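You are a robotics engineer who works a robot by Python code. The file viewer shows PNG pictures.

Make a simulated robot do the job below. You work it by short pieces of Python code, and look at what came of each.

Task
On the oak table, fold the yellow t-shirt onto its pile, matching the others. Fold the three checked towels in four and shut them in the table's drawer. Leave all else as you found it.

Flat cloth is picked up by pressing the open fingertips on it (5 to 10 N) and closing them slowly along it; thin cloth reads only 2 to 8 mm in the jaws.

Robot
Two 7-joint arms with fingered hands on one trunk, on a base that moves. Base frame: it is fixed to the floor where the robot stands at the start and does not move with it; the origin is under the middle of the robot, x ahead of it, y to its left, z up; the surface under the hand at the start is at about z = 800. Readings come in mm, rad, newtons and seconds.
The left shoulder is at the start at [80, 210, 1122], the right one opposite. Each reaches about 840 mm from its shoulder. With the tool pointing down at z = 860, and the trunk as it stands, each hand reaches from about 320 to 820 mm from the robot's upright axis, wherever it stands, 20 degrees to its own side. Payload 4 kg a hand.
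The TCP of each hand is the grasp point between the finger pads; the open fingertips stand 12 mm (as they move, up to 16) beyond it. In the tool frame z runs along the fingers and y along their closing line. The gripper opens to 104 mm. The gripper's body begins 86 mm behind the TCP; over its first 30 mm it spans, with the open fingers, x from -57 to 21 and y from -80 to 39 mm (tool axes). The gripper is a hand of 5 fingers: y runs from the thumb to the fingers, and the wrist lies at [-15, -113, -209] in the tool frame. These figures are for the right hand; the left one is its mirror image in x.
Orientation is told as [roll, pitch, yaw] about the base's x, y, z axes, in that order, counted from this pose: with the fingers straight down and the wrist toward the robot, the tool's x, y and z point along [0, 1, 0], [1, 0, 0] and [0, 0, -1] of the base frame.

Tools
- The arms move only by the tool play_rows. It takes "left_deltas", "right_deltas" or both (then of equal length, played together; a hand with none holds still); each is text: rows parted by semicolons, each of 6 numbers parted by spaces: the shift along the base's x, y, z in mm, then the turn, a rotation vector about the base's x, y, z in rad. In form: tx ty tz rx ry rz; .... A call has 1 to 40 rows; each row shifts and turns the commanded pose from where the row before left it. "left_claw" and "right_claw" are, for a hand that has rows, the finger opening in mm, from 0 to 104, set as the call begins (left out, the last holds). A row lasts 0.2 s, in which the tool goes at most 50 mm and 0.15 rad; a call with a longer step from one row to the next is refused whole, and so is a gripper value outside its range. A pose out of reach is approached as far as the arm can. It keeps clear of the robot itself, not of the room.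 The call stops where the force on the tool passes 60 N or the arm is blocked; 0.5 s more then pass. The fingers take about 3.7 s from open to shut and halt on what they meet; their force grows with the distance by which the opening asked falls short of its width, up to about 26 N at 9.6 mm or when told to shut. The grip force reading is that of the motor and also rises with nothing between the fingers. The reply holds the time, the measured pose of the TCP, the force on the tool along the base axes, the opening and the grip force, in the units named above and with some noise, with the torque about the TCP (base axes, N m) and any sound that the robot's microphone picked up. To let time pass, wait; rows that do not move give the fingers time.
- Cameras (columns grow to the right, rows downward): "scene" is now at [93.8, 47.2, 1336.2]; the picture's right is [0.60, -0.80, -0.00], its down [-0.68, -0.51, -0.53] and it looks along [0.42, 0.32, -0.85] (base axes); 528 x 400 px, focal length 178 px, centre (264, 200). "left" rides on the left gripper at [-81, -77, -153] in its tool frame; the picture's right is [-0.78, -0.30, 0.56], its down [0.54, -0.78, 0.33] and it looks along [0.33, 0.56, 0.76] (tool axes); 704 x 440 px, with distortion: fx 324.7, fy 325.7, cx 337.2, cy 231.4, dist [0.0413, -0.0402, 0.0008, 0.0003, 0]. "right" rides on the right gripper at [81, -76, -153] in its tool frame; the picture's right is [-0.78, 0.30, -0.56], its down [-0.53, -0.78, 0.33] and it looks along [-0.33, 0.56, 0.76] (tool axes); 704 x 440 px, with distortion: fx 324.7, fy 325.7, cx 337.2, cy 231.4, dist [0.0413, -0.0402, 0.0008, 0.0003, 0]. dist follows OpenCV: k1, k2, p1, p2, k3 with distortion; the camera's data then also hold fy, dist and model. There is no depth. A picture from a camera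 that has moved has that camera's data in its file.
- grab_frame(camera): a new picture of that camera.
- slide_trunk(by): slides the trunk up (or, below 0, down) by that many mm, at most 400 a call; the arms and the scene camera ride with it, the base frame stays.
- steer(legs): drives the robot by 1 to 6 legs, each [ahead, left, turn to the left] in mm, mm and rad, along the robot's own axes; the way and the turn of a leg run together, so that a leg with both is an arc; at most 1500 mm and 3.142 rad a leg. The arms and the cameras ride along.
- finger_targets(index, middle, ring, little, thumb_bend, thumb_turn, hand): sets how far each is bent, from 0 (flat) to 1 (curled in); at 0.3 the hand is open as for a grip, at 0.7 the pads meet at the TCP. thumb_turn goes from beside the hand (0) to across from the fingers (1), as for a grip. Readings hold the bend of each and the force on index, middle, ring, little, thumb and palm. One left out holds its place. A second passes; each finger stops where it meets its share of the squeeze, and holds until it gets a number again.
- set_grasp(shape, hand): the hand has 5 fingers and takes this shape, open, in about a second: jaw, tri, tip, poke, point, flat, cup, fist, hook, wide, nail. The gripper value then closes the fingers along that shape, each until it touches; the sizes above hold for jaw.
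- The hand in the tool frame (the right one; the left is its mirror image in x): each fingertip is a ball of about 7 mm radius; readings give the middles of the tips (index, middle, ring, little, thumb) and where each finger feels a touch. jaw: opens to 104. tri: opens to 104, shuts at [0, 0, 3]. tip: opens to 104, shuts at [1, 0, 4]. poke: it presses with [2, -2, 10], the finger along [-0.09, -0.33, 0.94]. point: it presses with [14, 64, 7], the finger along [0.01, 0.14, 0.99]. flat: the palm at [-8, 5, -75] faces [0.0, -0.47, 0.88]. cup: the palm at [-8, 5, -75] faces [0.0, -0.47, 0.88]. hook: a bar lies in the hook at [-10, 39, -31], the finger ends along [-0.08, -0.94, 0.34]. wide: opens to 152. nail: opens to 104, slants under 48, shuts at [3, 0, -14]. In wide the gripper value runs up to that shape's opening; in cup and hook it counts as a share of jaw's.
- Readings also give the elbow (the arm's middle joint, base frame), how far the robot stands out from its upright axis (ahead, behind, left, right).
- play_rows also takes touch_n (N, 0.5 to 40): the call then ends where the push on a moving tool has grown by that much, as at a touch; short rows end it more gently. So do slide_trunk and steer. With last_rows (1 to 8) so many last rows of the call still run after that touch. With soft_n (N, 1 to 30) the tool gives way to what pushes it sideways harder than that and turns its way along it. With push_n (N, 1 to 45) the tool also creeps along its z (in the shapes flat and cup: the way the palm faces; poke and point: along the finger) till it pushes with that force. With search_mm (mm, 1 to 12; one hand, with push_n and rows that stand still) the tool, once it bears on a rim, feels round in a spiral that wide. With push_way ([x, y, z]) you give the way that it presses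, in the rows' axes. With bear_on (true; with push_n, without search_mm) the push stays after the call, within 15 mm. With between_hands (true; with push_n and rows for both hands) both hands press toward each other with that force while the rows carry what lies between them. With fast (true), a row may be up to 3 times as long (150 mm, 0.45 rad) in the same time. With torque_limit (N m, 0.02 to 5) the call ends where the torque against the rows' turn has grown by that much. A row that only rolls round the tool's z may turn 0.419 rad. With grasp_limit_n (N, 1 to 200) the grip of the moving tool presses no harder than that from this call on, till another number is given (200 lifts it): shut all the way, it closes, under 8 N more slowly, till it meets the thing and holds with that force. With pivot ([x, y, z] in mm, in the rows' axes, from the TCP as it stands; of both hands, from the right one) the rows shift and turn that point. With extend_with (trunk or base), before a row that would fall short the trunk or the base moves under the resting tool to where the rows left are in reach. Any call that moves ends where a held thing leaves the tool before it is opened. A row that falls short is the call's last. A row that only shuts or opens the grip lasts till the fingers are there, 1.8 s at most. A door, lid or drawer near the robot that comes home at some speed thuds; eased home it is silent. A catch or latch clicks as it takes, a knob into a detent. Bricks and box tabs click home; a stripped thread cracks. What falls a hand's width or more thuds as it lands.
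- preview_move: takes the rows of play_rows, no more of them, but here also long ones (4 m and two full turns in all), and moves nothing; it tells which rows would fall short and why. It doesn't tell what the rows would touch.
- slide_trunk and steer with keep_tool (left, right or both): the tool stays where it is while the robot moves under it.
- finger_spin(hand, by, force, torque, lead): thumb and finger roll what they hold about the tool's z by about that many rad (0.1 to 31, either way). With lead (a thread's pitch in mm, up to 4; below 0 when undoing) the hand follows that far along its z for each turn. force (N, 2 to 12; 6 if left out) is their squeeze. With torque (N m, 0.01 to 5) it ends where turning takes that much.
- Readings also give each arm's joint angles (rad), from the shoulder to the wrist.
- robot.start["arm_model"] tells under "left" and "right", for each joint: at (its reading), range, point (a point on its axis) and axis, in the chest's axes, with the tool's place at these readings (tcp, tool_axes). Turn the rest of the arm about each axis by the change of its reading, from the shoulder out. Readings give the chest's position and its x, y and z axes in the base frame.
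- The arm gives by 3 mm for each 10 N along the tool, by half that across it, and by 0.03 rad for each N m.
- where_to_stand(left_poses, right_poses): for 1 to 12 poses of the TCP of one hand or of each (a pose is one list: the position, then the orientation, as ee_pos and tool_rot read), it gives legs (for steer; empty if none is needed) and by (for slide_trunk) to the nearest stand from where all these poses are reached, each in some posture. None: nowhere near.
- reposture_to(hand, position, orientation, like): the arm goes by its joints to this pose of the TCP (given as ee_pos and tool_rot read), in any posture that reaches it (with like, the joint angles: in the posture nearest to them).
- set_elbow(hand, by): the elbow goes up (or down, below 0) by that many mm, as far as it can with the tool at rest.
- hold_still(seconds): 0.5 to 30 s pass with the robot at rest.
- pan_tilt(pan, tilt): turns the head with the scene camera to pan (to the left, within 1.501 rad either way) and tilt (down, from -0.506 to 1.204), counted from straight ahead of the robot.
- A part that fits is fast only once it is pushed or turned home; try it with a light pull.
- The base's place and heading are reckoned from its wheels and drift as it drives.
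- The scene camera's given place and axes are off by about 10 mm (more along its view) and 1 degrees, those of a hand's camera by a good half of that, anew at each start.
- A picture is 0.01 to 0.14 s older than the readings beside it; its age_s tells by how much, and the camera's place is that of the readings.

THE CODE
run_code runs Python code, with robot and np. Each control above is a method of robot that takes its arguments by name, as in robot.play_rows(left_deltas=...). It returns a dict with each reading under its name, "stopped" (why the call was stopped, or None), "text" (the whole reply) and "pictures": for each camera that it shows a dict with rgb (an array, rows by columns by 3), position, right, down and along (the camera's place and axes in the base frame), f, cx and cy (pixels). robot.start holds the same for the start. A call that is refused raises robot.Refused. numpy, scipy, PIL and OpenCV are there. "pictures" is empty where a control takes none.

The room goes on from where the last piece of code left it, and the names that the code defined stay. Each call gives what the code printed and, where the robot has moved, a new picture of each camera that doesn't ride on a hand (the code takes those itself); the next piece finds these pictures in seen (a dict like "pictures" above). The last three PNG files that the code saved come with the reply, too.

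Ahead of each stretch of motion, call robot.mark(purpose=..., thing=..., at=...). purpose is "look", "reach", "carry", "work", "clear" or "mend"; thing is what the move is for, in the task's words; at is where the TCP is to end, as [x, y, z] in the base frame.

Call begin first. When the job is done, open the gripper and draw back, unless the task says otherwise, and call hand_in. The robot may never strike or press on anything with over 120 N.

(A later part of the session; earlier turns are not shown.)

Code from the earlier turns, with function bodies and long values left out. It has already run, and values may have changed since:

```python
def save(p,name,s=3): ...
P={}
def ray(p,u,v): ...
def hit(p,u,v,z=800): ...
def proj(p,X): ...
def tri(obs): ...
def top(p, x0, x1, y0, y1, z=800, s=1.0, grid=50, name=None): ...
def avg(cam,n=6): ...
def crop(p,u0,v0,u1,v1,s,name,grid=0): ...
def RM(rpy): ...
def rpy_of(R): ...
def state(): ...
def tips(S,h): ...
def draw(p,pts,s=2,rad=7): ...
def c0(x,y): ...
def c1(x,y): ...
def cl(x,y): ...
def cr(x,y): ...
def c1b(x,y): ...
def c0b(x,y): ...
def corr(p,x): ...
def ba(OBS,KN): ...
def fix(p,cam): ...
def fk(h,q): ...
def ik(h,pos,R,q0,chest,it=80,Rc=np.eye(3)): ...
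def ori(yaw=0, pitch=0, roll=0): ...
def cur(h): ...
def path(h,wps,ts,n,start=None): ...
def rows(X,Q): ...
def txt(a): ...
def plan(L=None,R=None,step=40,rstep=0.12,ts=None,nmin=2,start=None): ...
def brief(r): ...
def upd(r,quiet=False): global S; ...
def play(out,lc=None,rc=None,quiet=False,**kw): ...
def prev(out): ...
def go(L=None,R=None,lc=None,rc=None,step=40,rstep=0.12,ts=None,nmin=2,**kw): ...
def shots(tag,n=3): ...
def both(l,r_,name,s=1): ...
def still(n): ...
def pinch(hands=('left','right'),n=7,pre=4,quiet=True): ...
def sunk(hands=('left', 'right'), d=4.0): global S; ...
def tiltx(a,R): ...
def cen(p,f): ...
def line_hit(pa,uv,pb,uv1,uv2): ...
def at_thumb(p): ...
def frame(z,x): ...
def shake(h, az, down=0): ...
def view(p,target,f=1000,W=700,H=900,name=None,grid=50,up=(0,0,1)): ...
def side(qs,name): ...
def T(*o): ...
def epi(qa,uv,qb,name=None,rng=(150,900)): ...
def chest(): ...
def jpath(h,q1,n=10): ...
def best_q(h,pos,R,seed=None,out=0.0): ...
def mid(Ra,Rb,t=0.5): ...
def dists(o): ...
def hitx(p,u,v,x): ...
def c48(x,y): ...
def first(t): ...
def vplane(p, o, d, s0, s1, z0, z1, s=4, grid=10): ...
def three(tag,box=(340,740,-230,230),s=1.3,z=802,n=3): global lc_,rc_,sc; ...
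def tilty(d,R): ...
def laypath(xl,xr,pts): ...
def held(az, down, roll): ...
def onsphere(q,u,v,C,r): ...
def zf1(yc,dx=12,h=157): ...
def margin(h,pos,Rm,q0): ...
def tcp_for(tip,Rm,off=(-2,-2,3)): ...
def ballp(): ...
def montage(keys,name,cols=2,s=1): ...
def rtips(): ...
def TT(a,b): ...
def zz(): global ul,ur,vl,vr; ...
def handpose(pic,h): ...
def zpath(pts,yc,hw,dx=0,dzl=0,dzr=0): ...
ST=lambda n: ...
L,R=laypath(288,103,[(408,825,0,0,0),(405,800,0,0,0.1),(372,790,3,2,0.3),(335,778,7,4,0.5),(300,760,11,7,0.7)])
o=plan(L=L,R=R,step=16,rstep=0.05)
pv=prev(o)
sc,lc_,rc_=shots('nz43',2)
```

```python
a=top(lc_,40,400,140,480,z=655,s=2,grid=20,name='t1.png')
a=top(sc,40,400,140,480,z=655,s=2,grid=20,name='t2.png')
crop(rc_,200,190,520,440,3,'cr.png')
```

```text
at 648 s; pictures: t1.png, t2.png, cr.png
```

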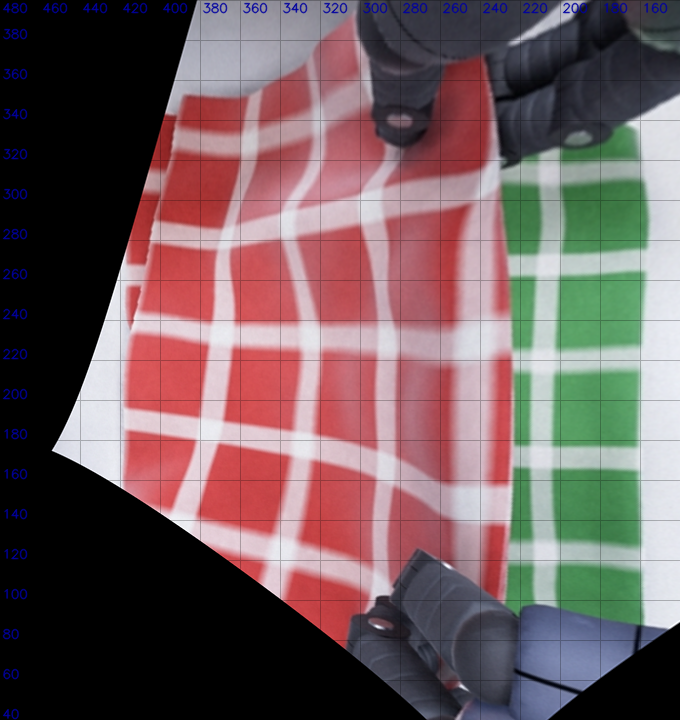

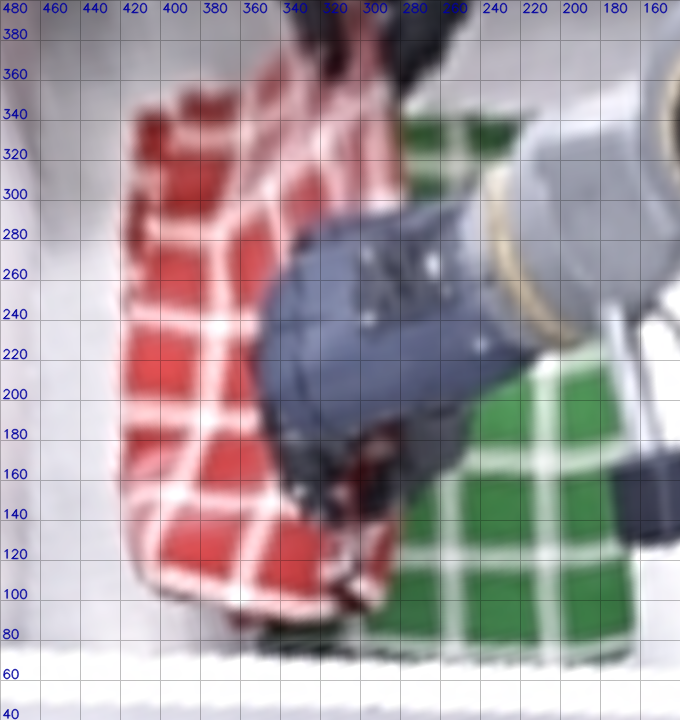

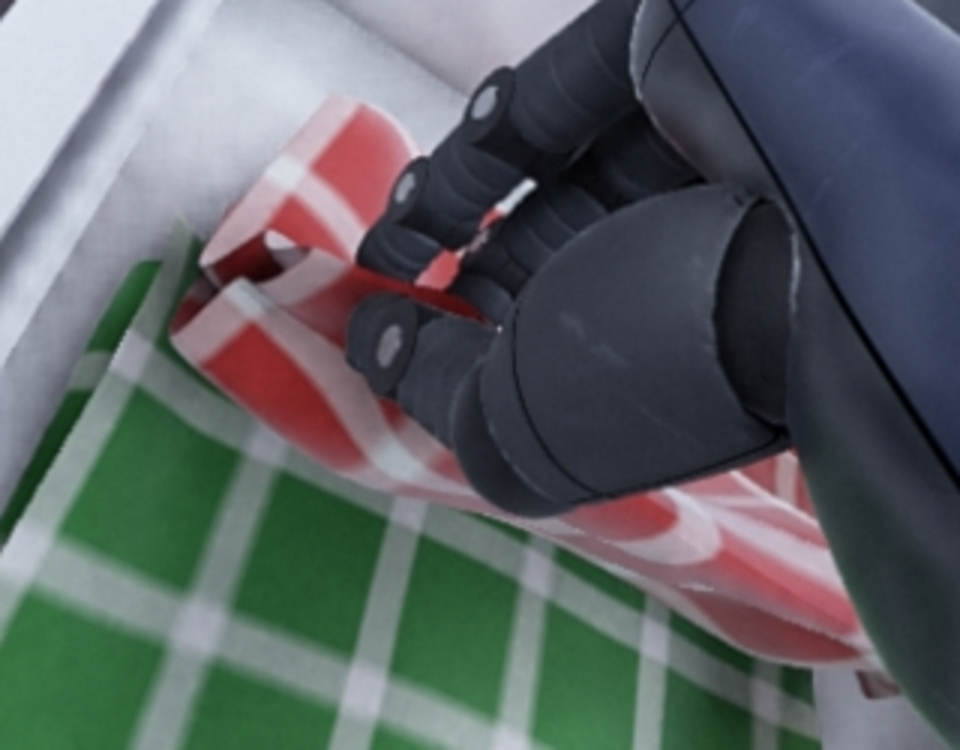

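```python
L,R=laypath(289,103,[(262,735,15,8,0.9),(234,708,18,10,1),(219,688,20,10,1)])
o=plan(L=L,R=R,step=14,rstep=0.05)
pv=prev(o); print(dists(o).round())
if 'every row is in reach' in pv['text']: play(o)
sc,lc_,rc_=shots('nz44',2)
both(lc_,rc_,'both.png',1)
a=top(lc_,40,400,140,480,z=658,s=2,grid=20,name='t1.png')
a=top(sc,40,400,140,480,z=658,s=2,grid=20,name='t2.png')
```

```text
preview 9 rows: every row is in reach
left fingertips at the last pose, as now bent (base frame): [[283.0, 210.0, 680.0], [300.0, 212.0, 682.0], [317.0, 213.0, 687.0], [331.0, 207.0, 700.0], [288.0, 224.0, 687.0]]
right fingertips at the last pose, as now bent (base frame): [[97.0, 227.0, 685.0], [116.0, 220.0, 682.0], [130.0, 220.0, 685.0], [147.0, 220.0, 696.0], [101.0, 211.0, 685.0]]
[185. 185. 186. 186. 186. 186. 186. 186. 186.]
t=650.5 stopped=None
 l: p=[289.3, 219.6, 687.6] rot=[0.086, 0.346, -1.574] F=[-3.1, 0.3, 1.5] w=3.5 g=26.4 ff=[0.0, 0.0, 0.0, 0.1, 0.0, 0.0] elb=[38.0, 426.0, 948.0]
 r: p=[103.1, 219.1, 687.2] rot=[0.084, -0.176, 1.573] F=[1.4, 1.7, 1.9] w=0.0 g=26.0 ff=[0.0, 0.1, 0.0, 0.0, 0.1, 0.0] elb=[-144.0, -40.0, 844.0]
 base=[-284.0, 240.3, -0.011] chest=[-279.8, 237.7, 1130.3]
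at 651 s; pictures: scene, both.png, t1.png, t2.png
```

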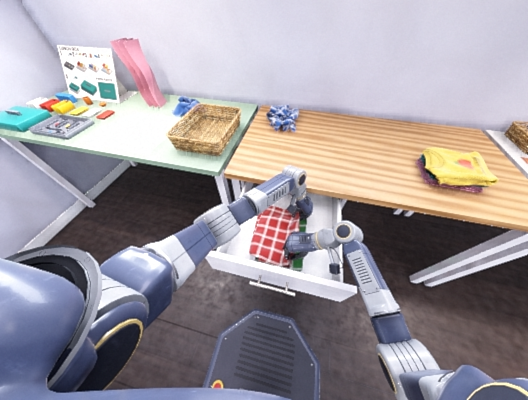

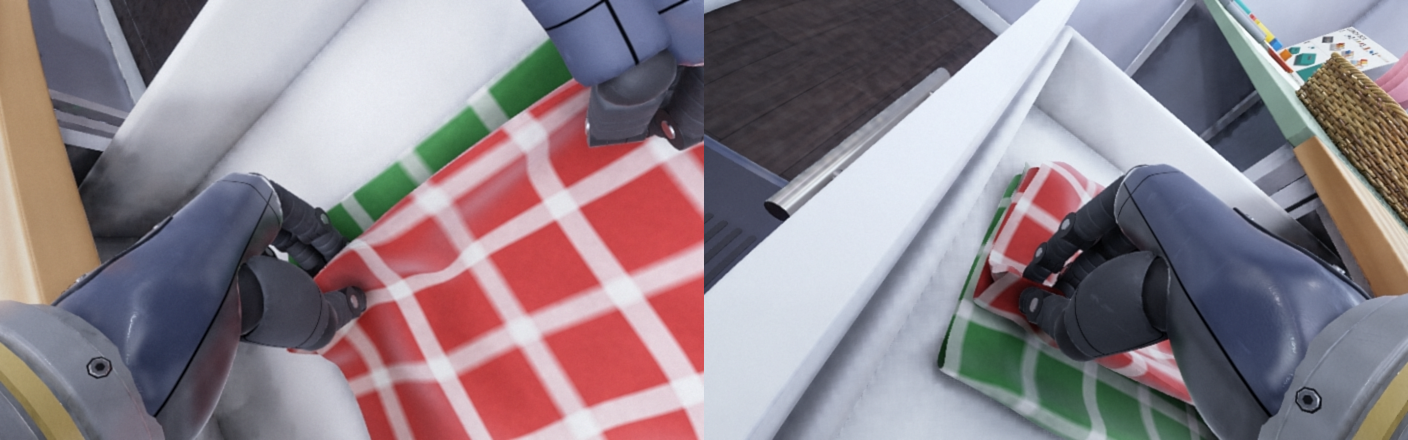

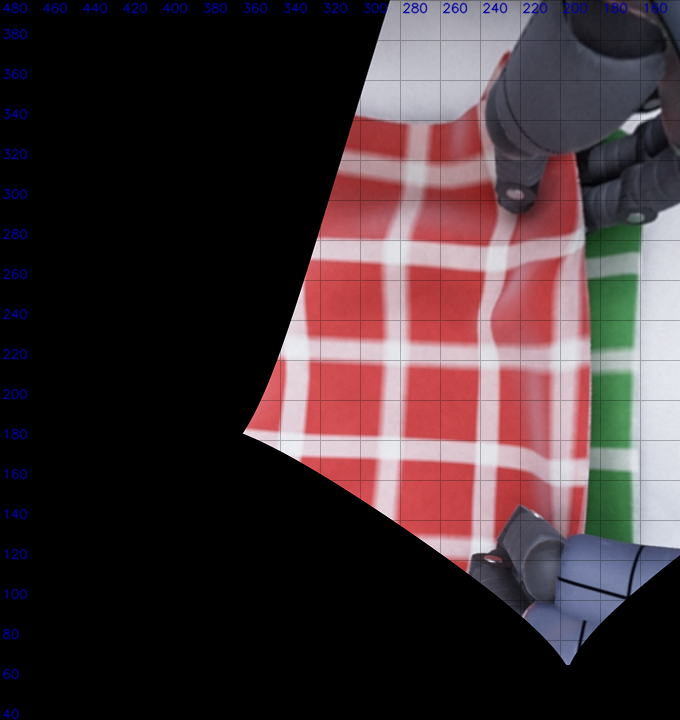

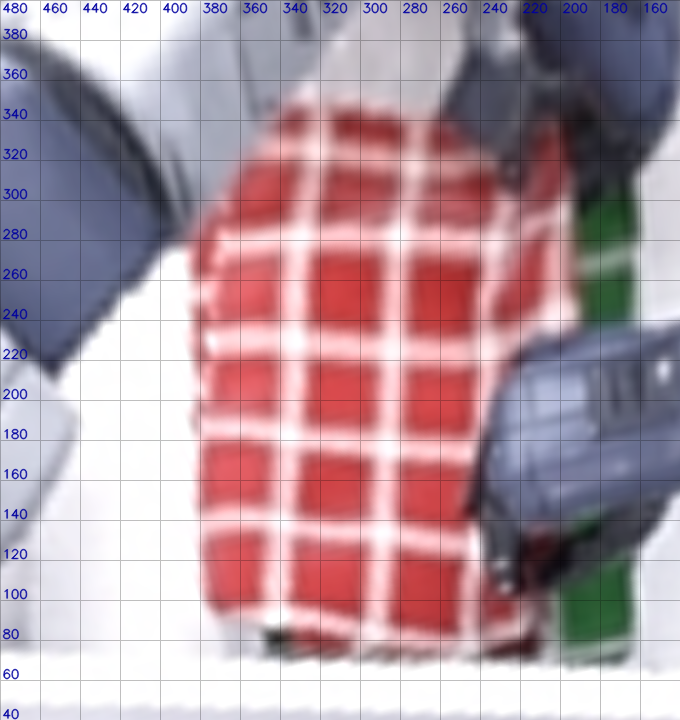

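```python
L,R=laypath(289,102,[(206,686,20,10,1)])
o=plan(L=L,R=R,step=7); play(o,quiet=True)
robot.mark(purpose='clear',thing='red checked towel',at=[285,190,870])
upd(robot.play_rows(left_deltas=ST(4),right_deltas=ST(4),left_claw=32,right_claw=32),quiet=True)
L,R=laypath(289,102,[(196,696,20,10,1),(186,725,17,9,1),(186,790,10,6,0.7),(192,870,5,3,0.4)])
o=plan(L=L,R=R,step=22)
pv=prev(o)
if 'every row is in reach' in pv['text']: play(o)
sc,lc_,rc_=shots('nz45',3)
both(lc_,rc_,'both.png',1)
a=top(lc_,40,400,120,440,z=660,s=2,grid=20,name='t1.png')
a=top(rc_,40,400,120,440,z=660,s=2,grid=20,name='t2.png')
```

```text
preview 10 rows: every row is in reach
left fingertips at the last pose, as now bent (base frame): [[283.0, 170.0, 863.0], [300.0, 170.0, 864.0], [317.0, 169.0, 867.0], [331.0, 166.0, 881.0], [289.0, 216.0, 869.0]]
right fingertips at the last pose, as now bent (base frame): [[96.0, 215.0, 867.0], [113.0, 215.0, 867.0], [129.0, 216.0, 869.0], [145.0, 217.0, 882.0], [102.0, 168.0, 866.0]]
t=655.4 stopped=None
 l: p=[289.0, 192.3, 870.1] rot=[0.037, 0.091, -1.573] F=[-1.5, 0.4, 0.6] w=33.2 g=0.0 ff=[0.0, 0.1, 0.0, 0.1, 0.1, 0.1] elb=[64.0, 450.0, 986.0]
 r: p=[101.3, 192.1, 870.1] rot=[0.042, -0.056, 1.571] F=[0.0, 0.3, -2.0] w=31.6 g=0.0 ff=[0.0, 0.0, 0.0, 0.0, 0.1, 0.0] elb=[-62.0, -83.0, 889.0]
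 base=[-284.0, 240.3, -0.011] chest=[-279.6, 237.6, 1129.3]
at 655 s; pictures: scene, both.png, t1.png, t2.png
```

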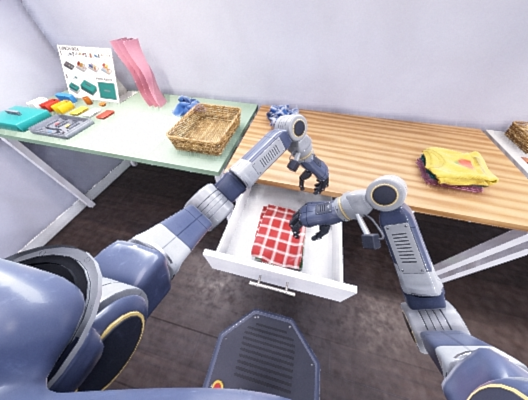

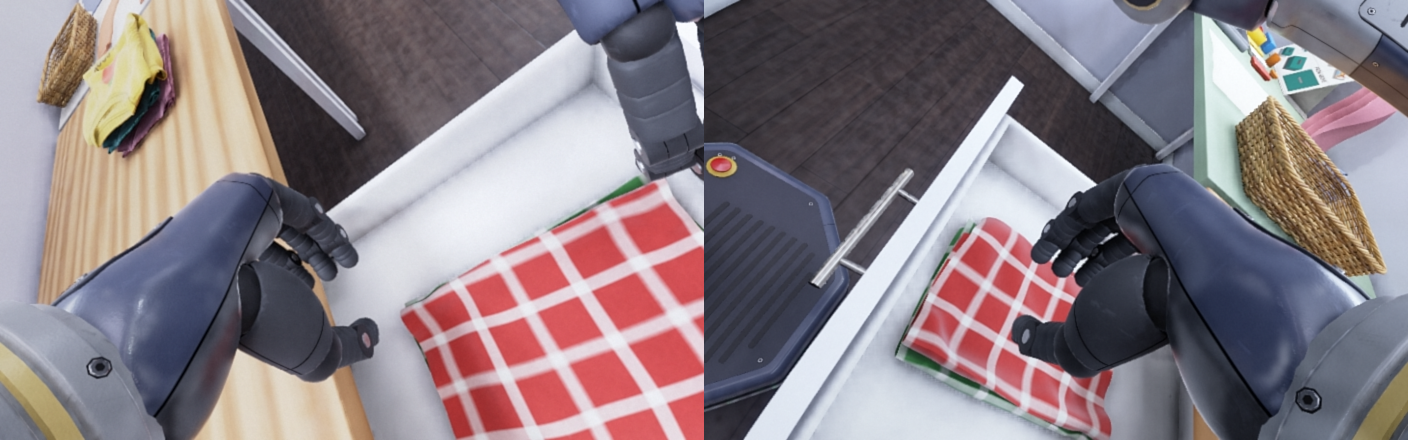

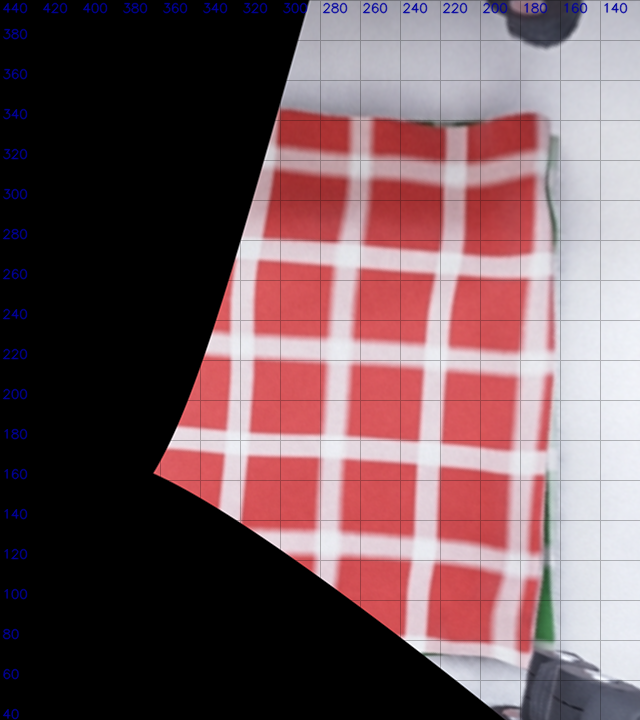

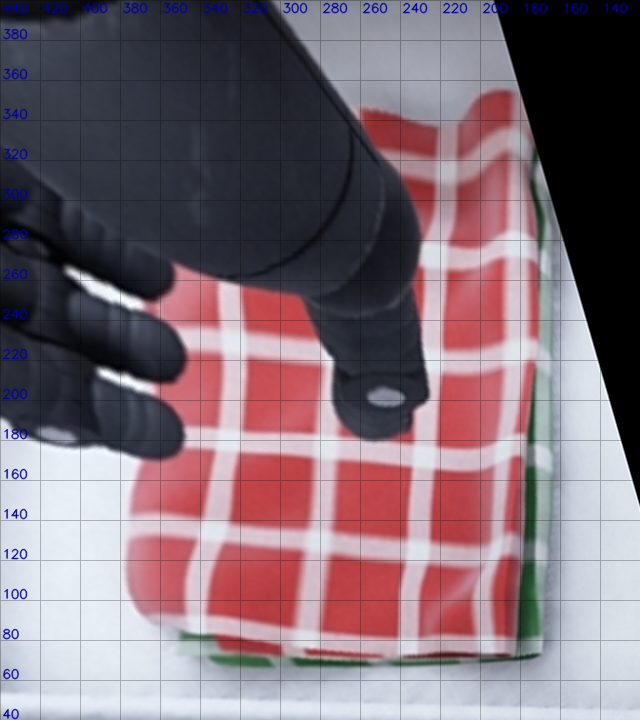

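```python
a=top(sc,40,400,120,440,z=660,s=2.4,grid=20,name='t1.png')
crop(rc_,180,190,360,380,5,'cr.png')
crop(sc,240,195,315,280,10,'cs.png')
```

```text
at 655 s; pictures: t1.png, cr.png, cs.png
```

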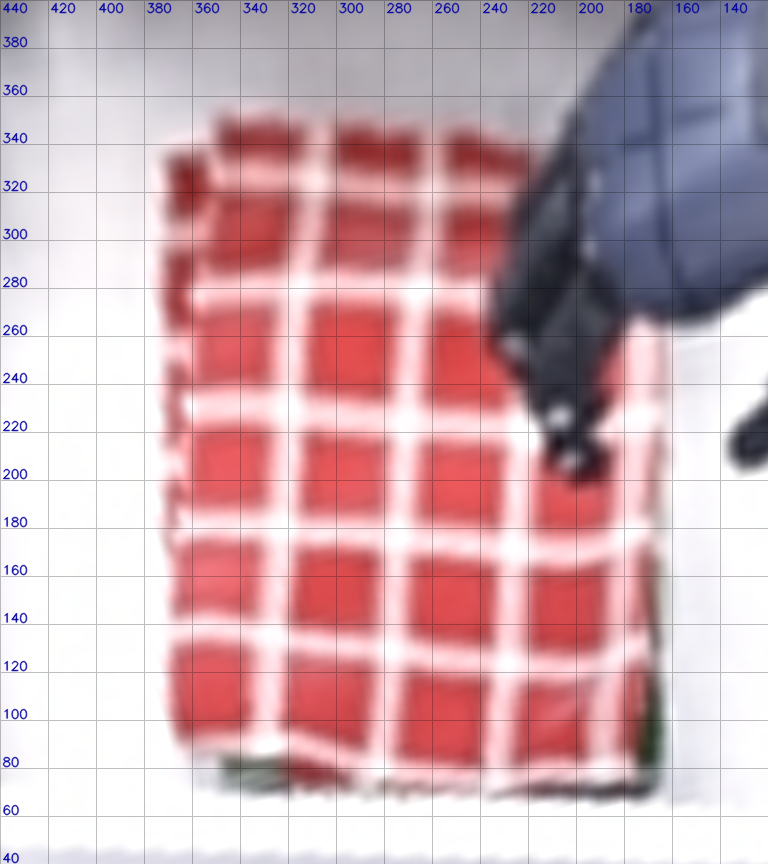

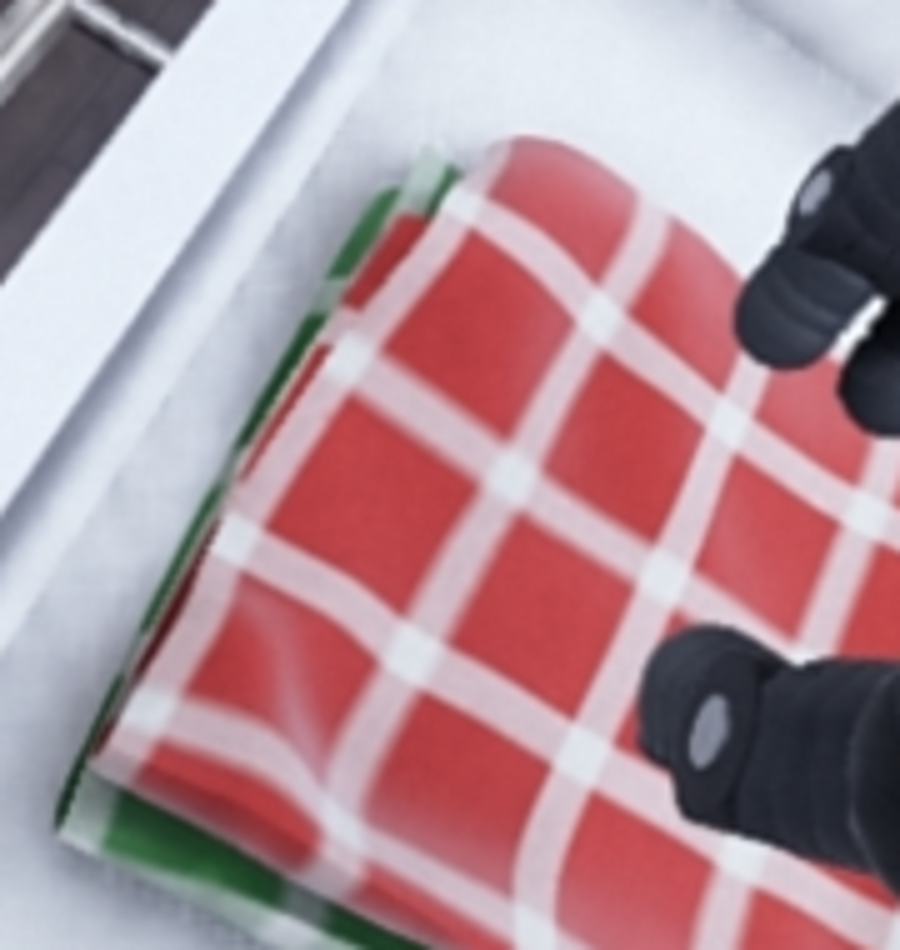

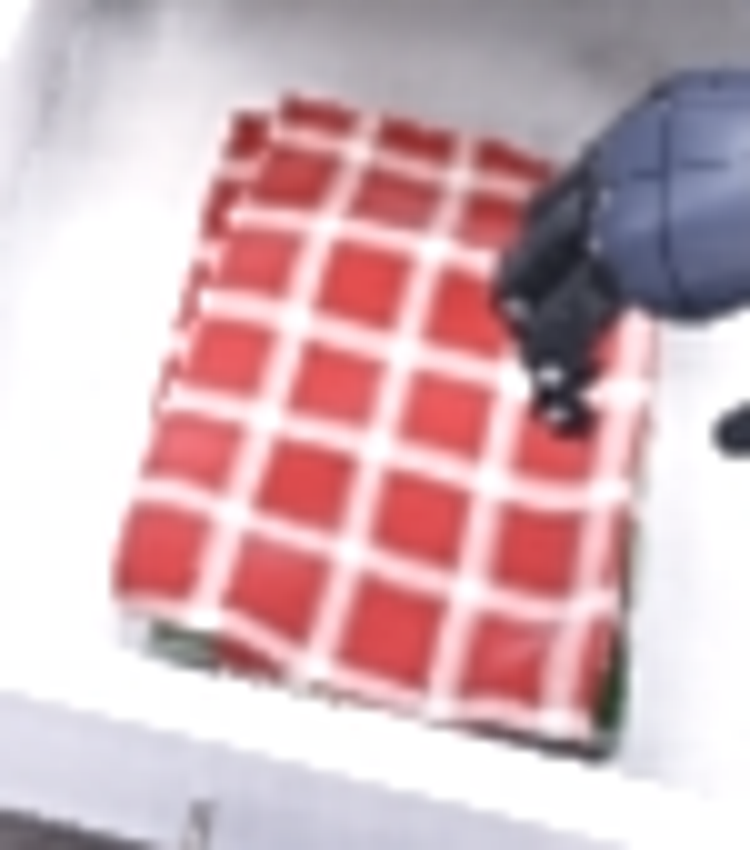

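```python
tgt=np.array([900,410,820.])
cands=[]
for k,p in P.items():
    if k[0] not in 'lr': continue
    try:
        u,v=proj(p,tgt)[:2]
    except Exception as e: continue
    d=tgt-np.array(p['position'])
    if d@np.array(p['along'])>0 and 20<u<684 and 20<v<420:
        cands.append((np.linalg.norm(d),k,round(u),round(v),np.round(p['position'])))
cands.sort(key=lambda c:c[0])
for c in cands[:45]: print(round(c[0]),c[1:])
```

```text
363 ('l3', 132, 297, array([732., 122., 964.]))
363 ('l4', 132, 298, array([732., 122., 965.]))
393 ('l2', 198, 309, array([ 734.,  124., 1034.]))
417 ('l9', 136, 224, array([631., 126., 965.]))
421 ('l5', 244, 334, array([ 714.,  122., 1063.]))
430 ('lnz19', 103, 351, array([660.,  84., 965.]))
432 ('l8', 180, 243, array([ 638.,  129., 1018.]))
448 ('lr23b', 99, 346, array([645.,  71., 965.]))
451 ('lnz20', 156, 360, array([ 662.,   84., 1021.]))
456 ('lr24b', 142, 414, array([ 636.,  100., 1025.]))
460 ('rr5', 432, 31, array([470., 330., 963.]))
468 ('lnz18', 142, 354, array([584., 104., 979.]))
471 ('rr3', 424, 26, array([460., 320., 962.]))
488 ('lr22b', 136, 353, array([566.,  91., 978.]))
508 ('rr6', 360, 86, array([ 442.,  305., 1014.]))
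515 ('l10', 242, 240, array([485., 125., 928.]))
537 ('rr4', 338, 102, array([ 427.,  284., 1040.]))
539 ('l28', 168, 107, array([ 461.,  261., 1094.]))
539 ('l27', 167, 107, array([ 461.,  261., 1095.]))
545 ('rr1', 412, 129, array([ 412.,  279., 1025.]))
568 ('r13', 617, 299, array([424., 137., 966.]))
574 ('l11', 225, 264, array([ 438.,  132., 1017.]))
584 ('r12', 581, 307, array([ 425.,  133., 1018.]))
608 ('lr14b', 28, 194, array([ 544.,  212., 1272.]))
608 ('lr11', 28, 194, array([ 544.,  212., 1271.]))
608 ('lr12', 28, 194, array([ 544.,  212., 1272.]))
608 ('lr15b', 28, 194, array([ 544.,  212., 1272.]))
608 ('lr16b', 28, 194, array([ 544.,  212., 1272.]))
609 ('lr13b', 28, 194, array([ 543.,  212., 1272.]))
617 ('l30', 220, 163, array([ 489.,   50., 1106.]))
621 ('l7', 246, 187, array([359., 126., 932.]))
627 ('lr1', 247, 259, array([ 394.,  548., 1163.]))
627 ('lr6', 247, 259, array([ 394.,  548., 1163.]))
627 ('lr4', 247, 259, array([ 393.,  548., 1163.]))
628 ('lr5', 247, 259, array([ 393.,  548., 1163.]))
628 ('lr2', 247, 259, array([ 393.,  548., 1163.]))
628 ('lr3', 247, 259, array([ 393.,  548., 1163.]))
631 ('l43', 328, 311, array([363., 115., 970.]))
640 ('l29', 244, 176, array([ 440.,   66., 1103.]))
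659 ('rnz32', 528, 74, array([ 607., -162.,  966.]))
661 ('lr9', 287, 216, array([ 376.,  551., 1197.]))
662 ('lr7', 376, 277, array([ 383.,  548., 1210.]))
662 ('lr8', 375, 277, array([ 383.,  548., 1210.]))
681 ('rnz35', 579, 178, array([456., -79., 985.]))
684 ('rnz21', 568, 167, array([462., -87., 987.]))
at 655 s; pictures: none, as the robot has not moved
```

```python
def bv(k,tgt=(900,400,825),span=380,W=760,H=620):
    p=fix(P[k],'left' if k[0]=='l' else 'right' if k[0]=='r' else 'scene')
    d=np.linalg.norm(np.array(tgt)-np.array(p['position']))
    return view(p,list(tgt),f=W*d/span,W=W,H=H,grid=50)
Q={k:bv(k) for k in ['l3','l5','lnz20','rr5','rr6','rr1','lr7','lr11','l28']}
side([Q['l3'],Q['l5']],'a.png'); side([Q['rr6'],Q['rr1']],'b.png'); side([Q['lr7'],Q['l28']],'c.png')
```

```text
at 655 s; pictures: a.png, b.png, c.png
```

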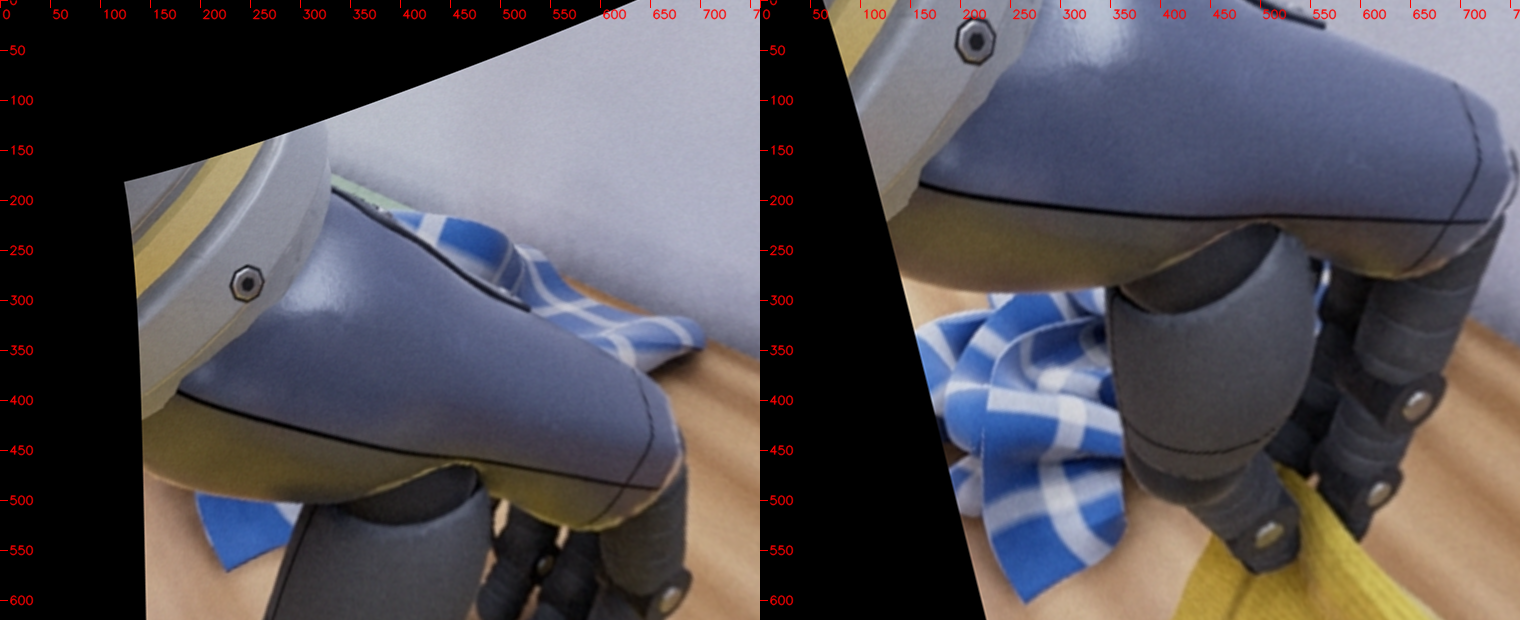

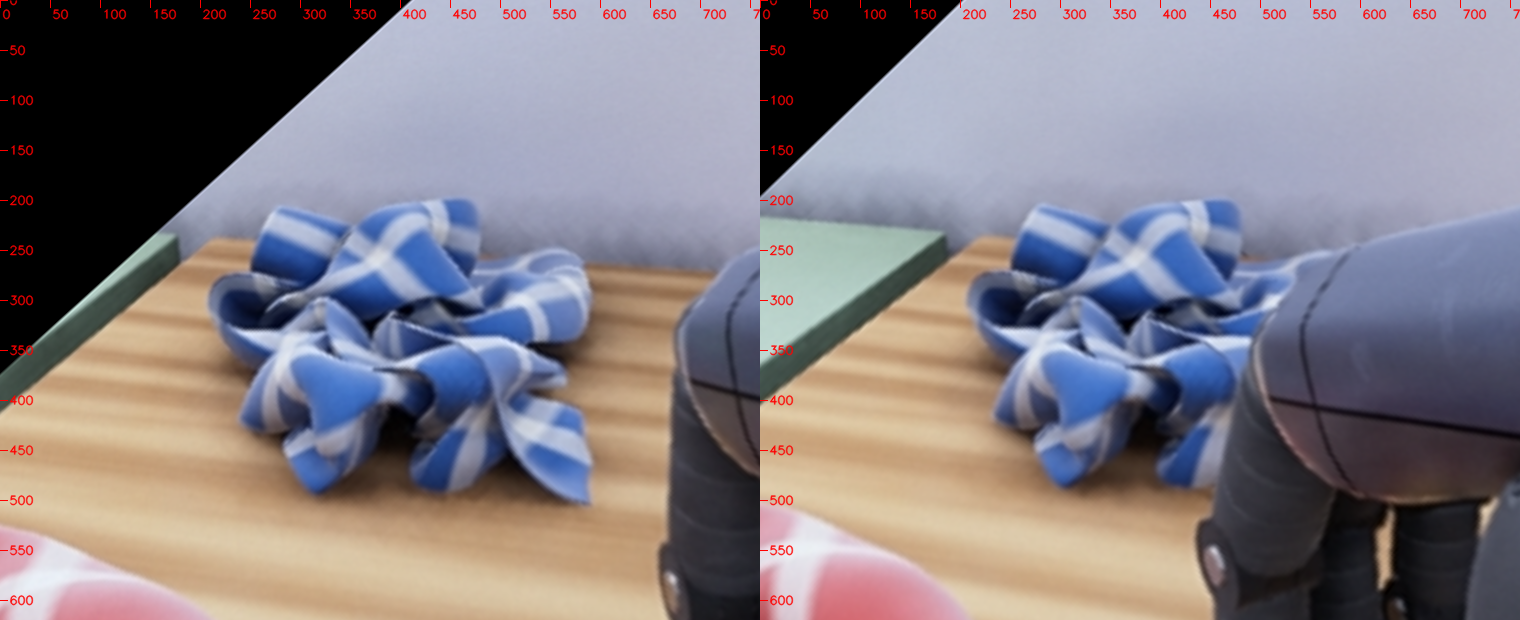

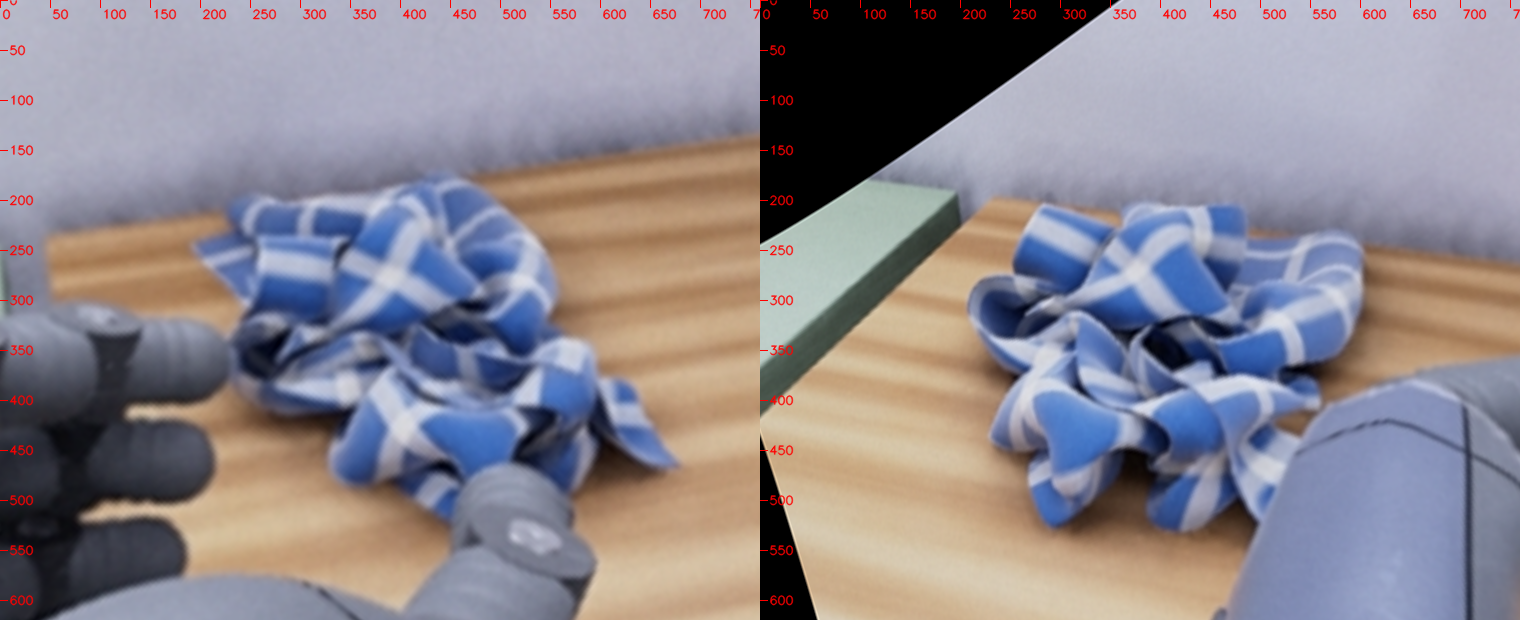

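```python
T((Q['rr6'],588,503),(Q['l5'],266,603),(Q['l3'],228,572),(Q['lr7'],680,466))
tg=(800,320,815)
Q2={k:bv(k,tg,span=170,W=600,H=600) for k in ['l5','lnz20','rr6','rr5','lr7','lr11','l2','rnz35','rr4']}
side([Q2['l5'],Q2['lnz20'],Q2['l2']],'a.png'); side([Q2['rr6'],Q2['rr5'],Q2['rr4']],'b.png'); side([Q2['lr7'],Q2['lr11'],Q2['rnz35']],'c.png')
```

```text
[778.7 294.8 802.6] [0.8, 2.8, 1.3, 3.3]
at 655 s; pictures: a.png, b.png, c.png
```

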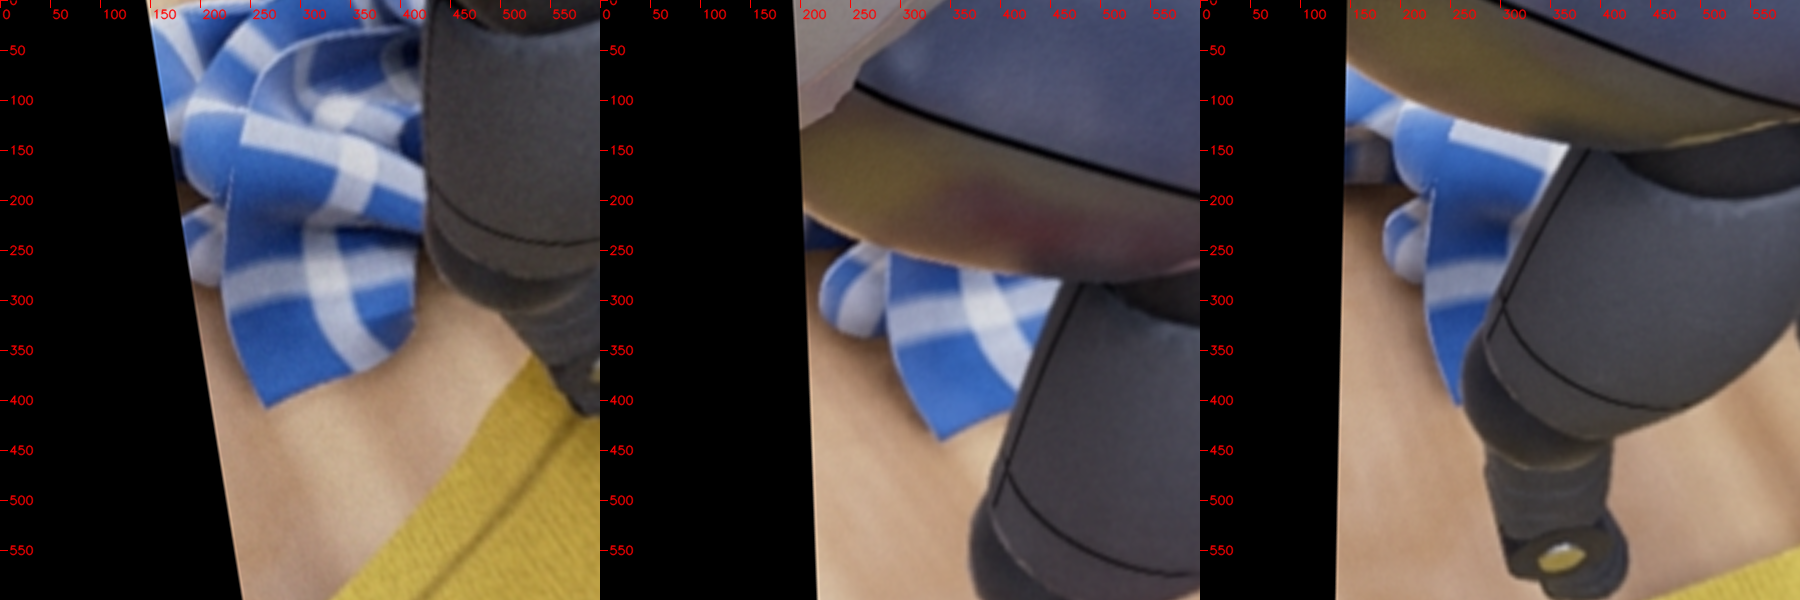

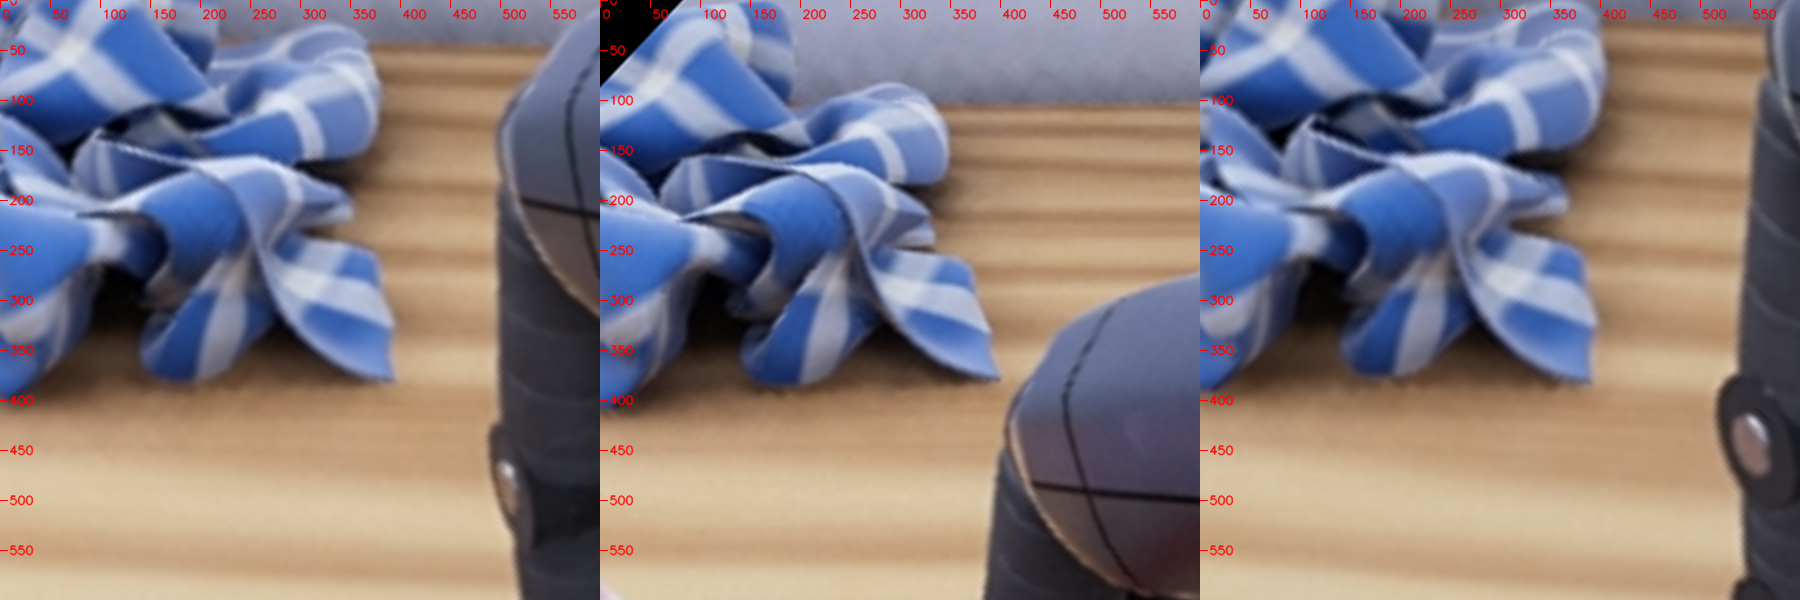

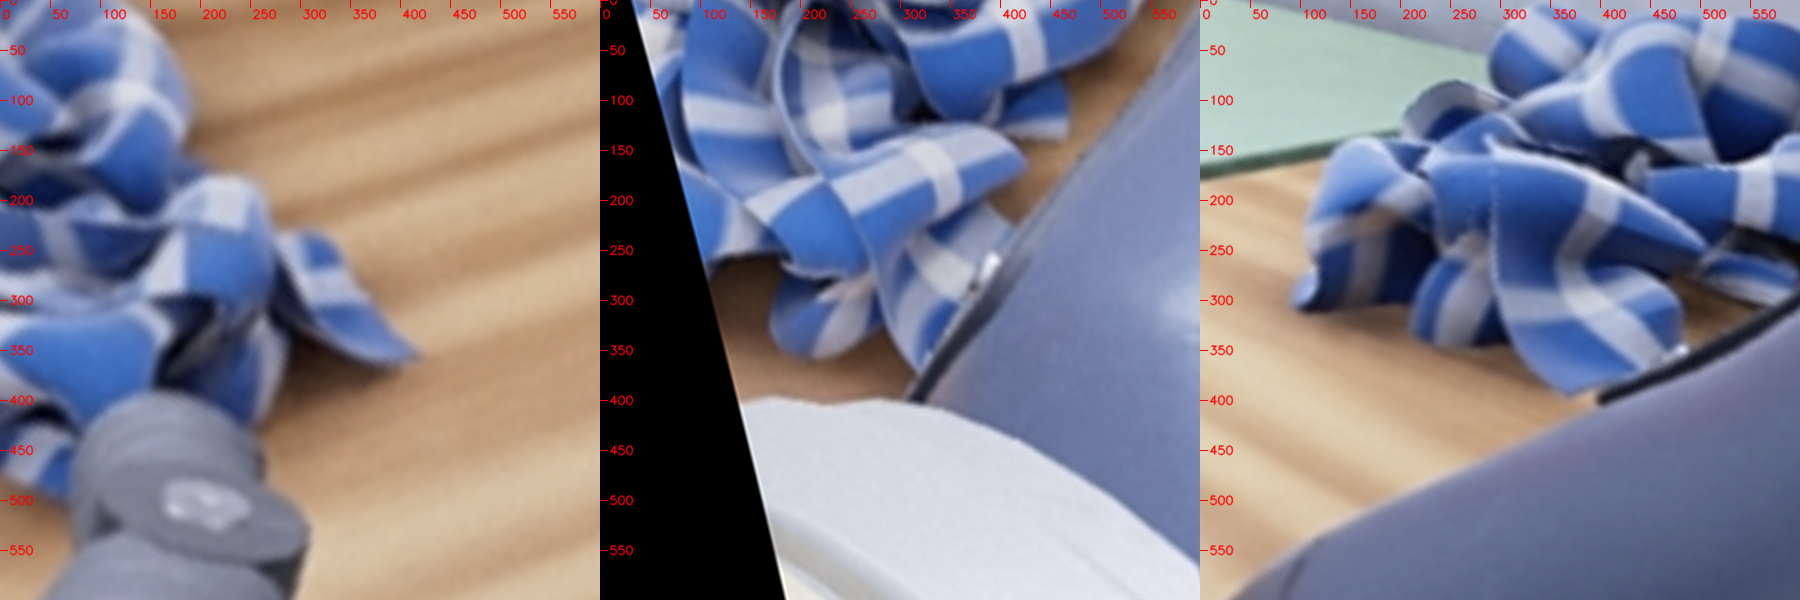

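```python
a,b,c=Q2['l5'],Q2['rr6'],Q2['rnz35']
print('corner');T((a,266,408),(b,394,381),(c,368,394))
print('E1 stripe lower');T((a,227,318),(b,278,312),(c,305,315))
print('E1 stripe upper');T((a,223,283),(b,265,280),(c,297,285))
print('E1 2nd stripe');T((a,241,130),(b,222,175),(c,297,160))
print('E2 stripe near');T((a,360,374),(b,391,328),(c,450,372))
print('E2 stripe far');T((a,392,357),(b,385,298),(c,474,345))
print('cross');T((a,322,272),(b,305,272),(c,385,302))
print('lobe');T((a,410,275),(b,365,248),(c,470,295))
print('under lobe');T((a,200,285),(b,185,381),(c,245,345))
```

```text
corner
[786.6 292.  799.1] [9.4, 2.0, 10.4]
E1 stripe lower
[787.6 320.2 815.1] [9.2, 5.9, 11.1]
E1 stripe upper
[788.6 324.4 823.9] [9.2, 5.6, 11.1]
E1 2nd stripe
[801.8 340.3 854.5] [10.7, 2.1, 11.4]
E2 stripe near
[816.7 292.2 798.3] [10.2, 1.8, 11.4]
E2 stripe far
[826.7 293.  802.8] [9.5, 2.6, 11.4]
cross
[816.4 318.  815. ] [10.4, 1.3, 11.3]
lobe
[836.2 302.9 815.9] [11.6, 2.4, 10.7]
under lobe
[788.  348.2 796.4] [8.4, 4.1, 11.3]
at 655 s; pictures: none, as the robot has not moved
```

```python
robot.mark(purpose='reach',thing='blue checked towel: free corner',at=[745,300,850])
upd(robot.slide_trunk(by=149),quiet=True)
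upd(robot.steer(legs=[[165,-366,0.011],[215,0,0]]))
```

```text
t=662.4 stopped=None
 l: p=[680.9, -177.7, 1019.1] rot=[0.037, 0.093, -1.564] F=[-2.0, 0.8, 1.9] w=33.2 g=0.0 ff=[0.0, 0.0, 0.0, 0.0, 0.0, 0.1] elb=[452.0, 77.0, 1135.0]
 r: p=[493.2, -179.6, 1019.0] rot=[0.04, -0.056, 1.581] F=[-1.2, -0.1, -0.5] w=31.6 g=0.0 ff=[0.0, 0.0, 0.2, 0.1, 0.1, 0.0] elb=[331.0, -457.0, 1039.0]
 base=[108.5, -139.5, -0.005] chest=[112.2, -138.0, 1279.4]
at 662 s; pictures: scene
```

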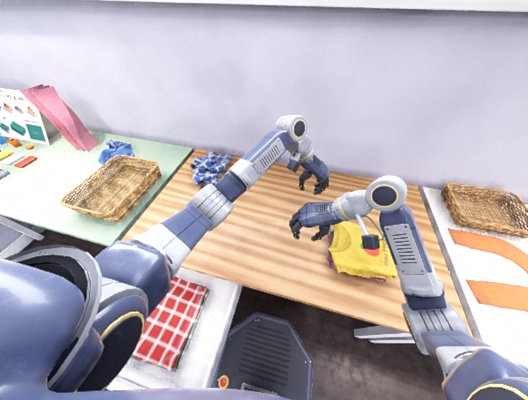

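```python
upd(robot.set_grasp(shape='tip',hand='left'),quiet=True)
Rb=ori(10,30)
print(Rb.round(2))
pL,RL=cur('left')
o=plan(L=[((700,50,1000),ori(-45,14)),((715,230,940),ori(-5,26)),((728,292,885),Rb)],step=40,rstep=0.12)
pv=prev(o)
o2=plan(L=[((700,50,1000),ori(-45,14)),((715,230,940),ori(-5,26)),((728,292,885),Rb),((802,316,824),Rb)],step=40,rstep=0.12)
pv2=prev(o2)
```

```text
[[-0.17  0.85  0.49]
 [ 0.98  0.15  0.09]
 [ 0.    0.5  -0.87]]
preview 17 rows: every row is in reach
left fingertips at the last pose, as now bent (base frame): [[778.0, 301.0, 912.0], [700.0, 296.0, 922.0], [691.0, 311.0, 928.0], [684.0, 321.0, 932.0], [678.0, 283.0, 853.0]]
preview 20 rows: every row is in reach
left fingertips at the last pose, as now bent (base frame): [[852.0, 325.0, 851.0], [774.0, 320.0, 862.0], [765.0, 335.0, 867.0], [758.0, 345.0, 871.0], [752.0, 307.0, 793.0]]
at 664 s; pictures: scene
```

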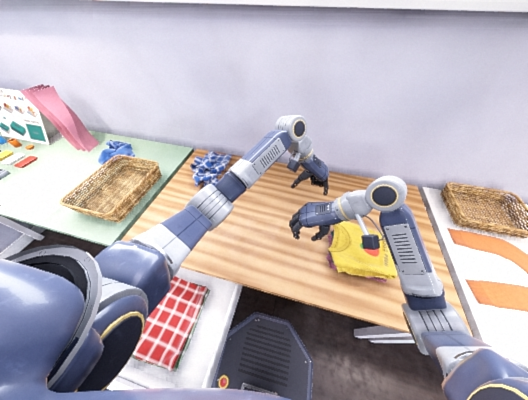

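```python
play(o,lc=36)
sc,lc_,rc_=shots('b1',3)
both(lc_,rc_,'both.png',1)
tg=(800,315,812)
def bview(p,tg=tg,span=170,W=700,H=700):
    d=np.linalg.norm(np.array(tg)-np.array(p['position']))
    return view(p,list(tg),f=W*d/span,W=W,H=H,grid=50)
qa=bview(lc_); qb=bview(rc_); side([qa,qb],'a.png')
```

```text
t=669.9 stopped=None
 l: p=[728.0, 291.7, 885.0] rot=[-0.002, -0.524, 0.175] F=[-1.5, -1.9, 2.0] w=35.1 g=0.1 ff=[0.0, 0.0, 0.0, 0.0, 0.0, 0.1] elb=[256.0, 134.0, 993.0]
 r: p=[493.1, -178.7, 1018.9] rot=[0.04, -0.054, 1.581] F=[-1.0, -0.5, -1.3] w=31.6 g=0.0 ff=[0.0, 0.0, 0.0, 0.1, 0.0, 0.0] elb=[332.0, -457.0, 1039.0]
 base=[108.5, -139.5, -0.005] chest=[111.2, -136.8, 1278.9]
at 670 s; pictures: scene, both.png, a.png
```

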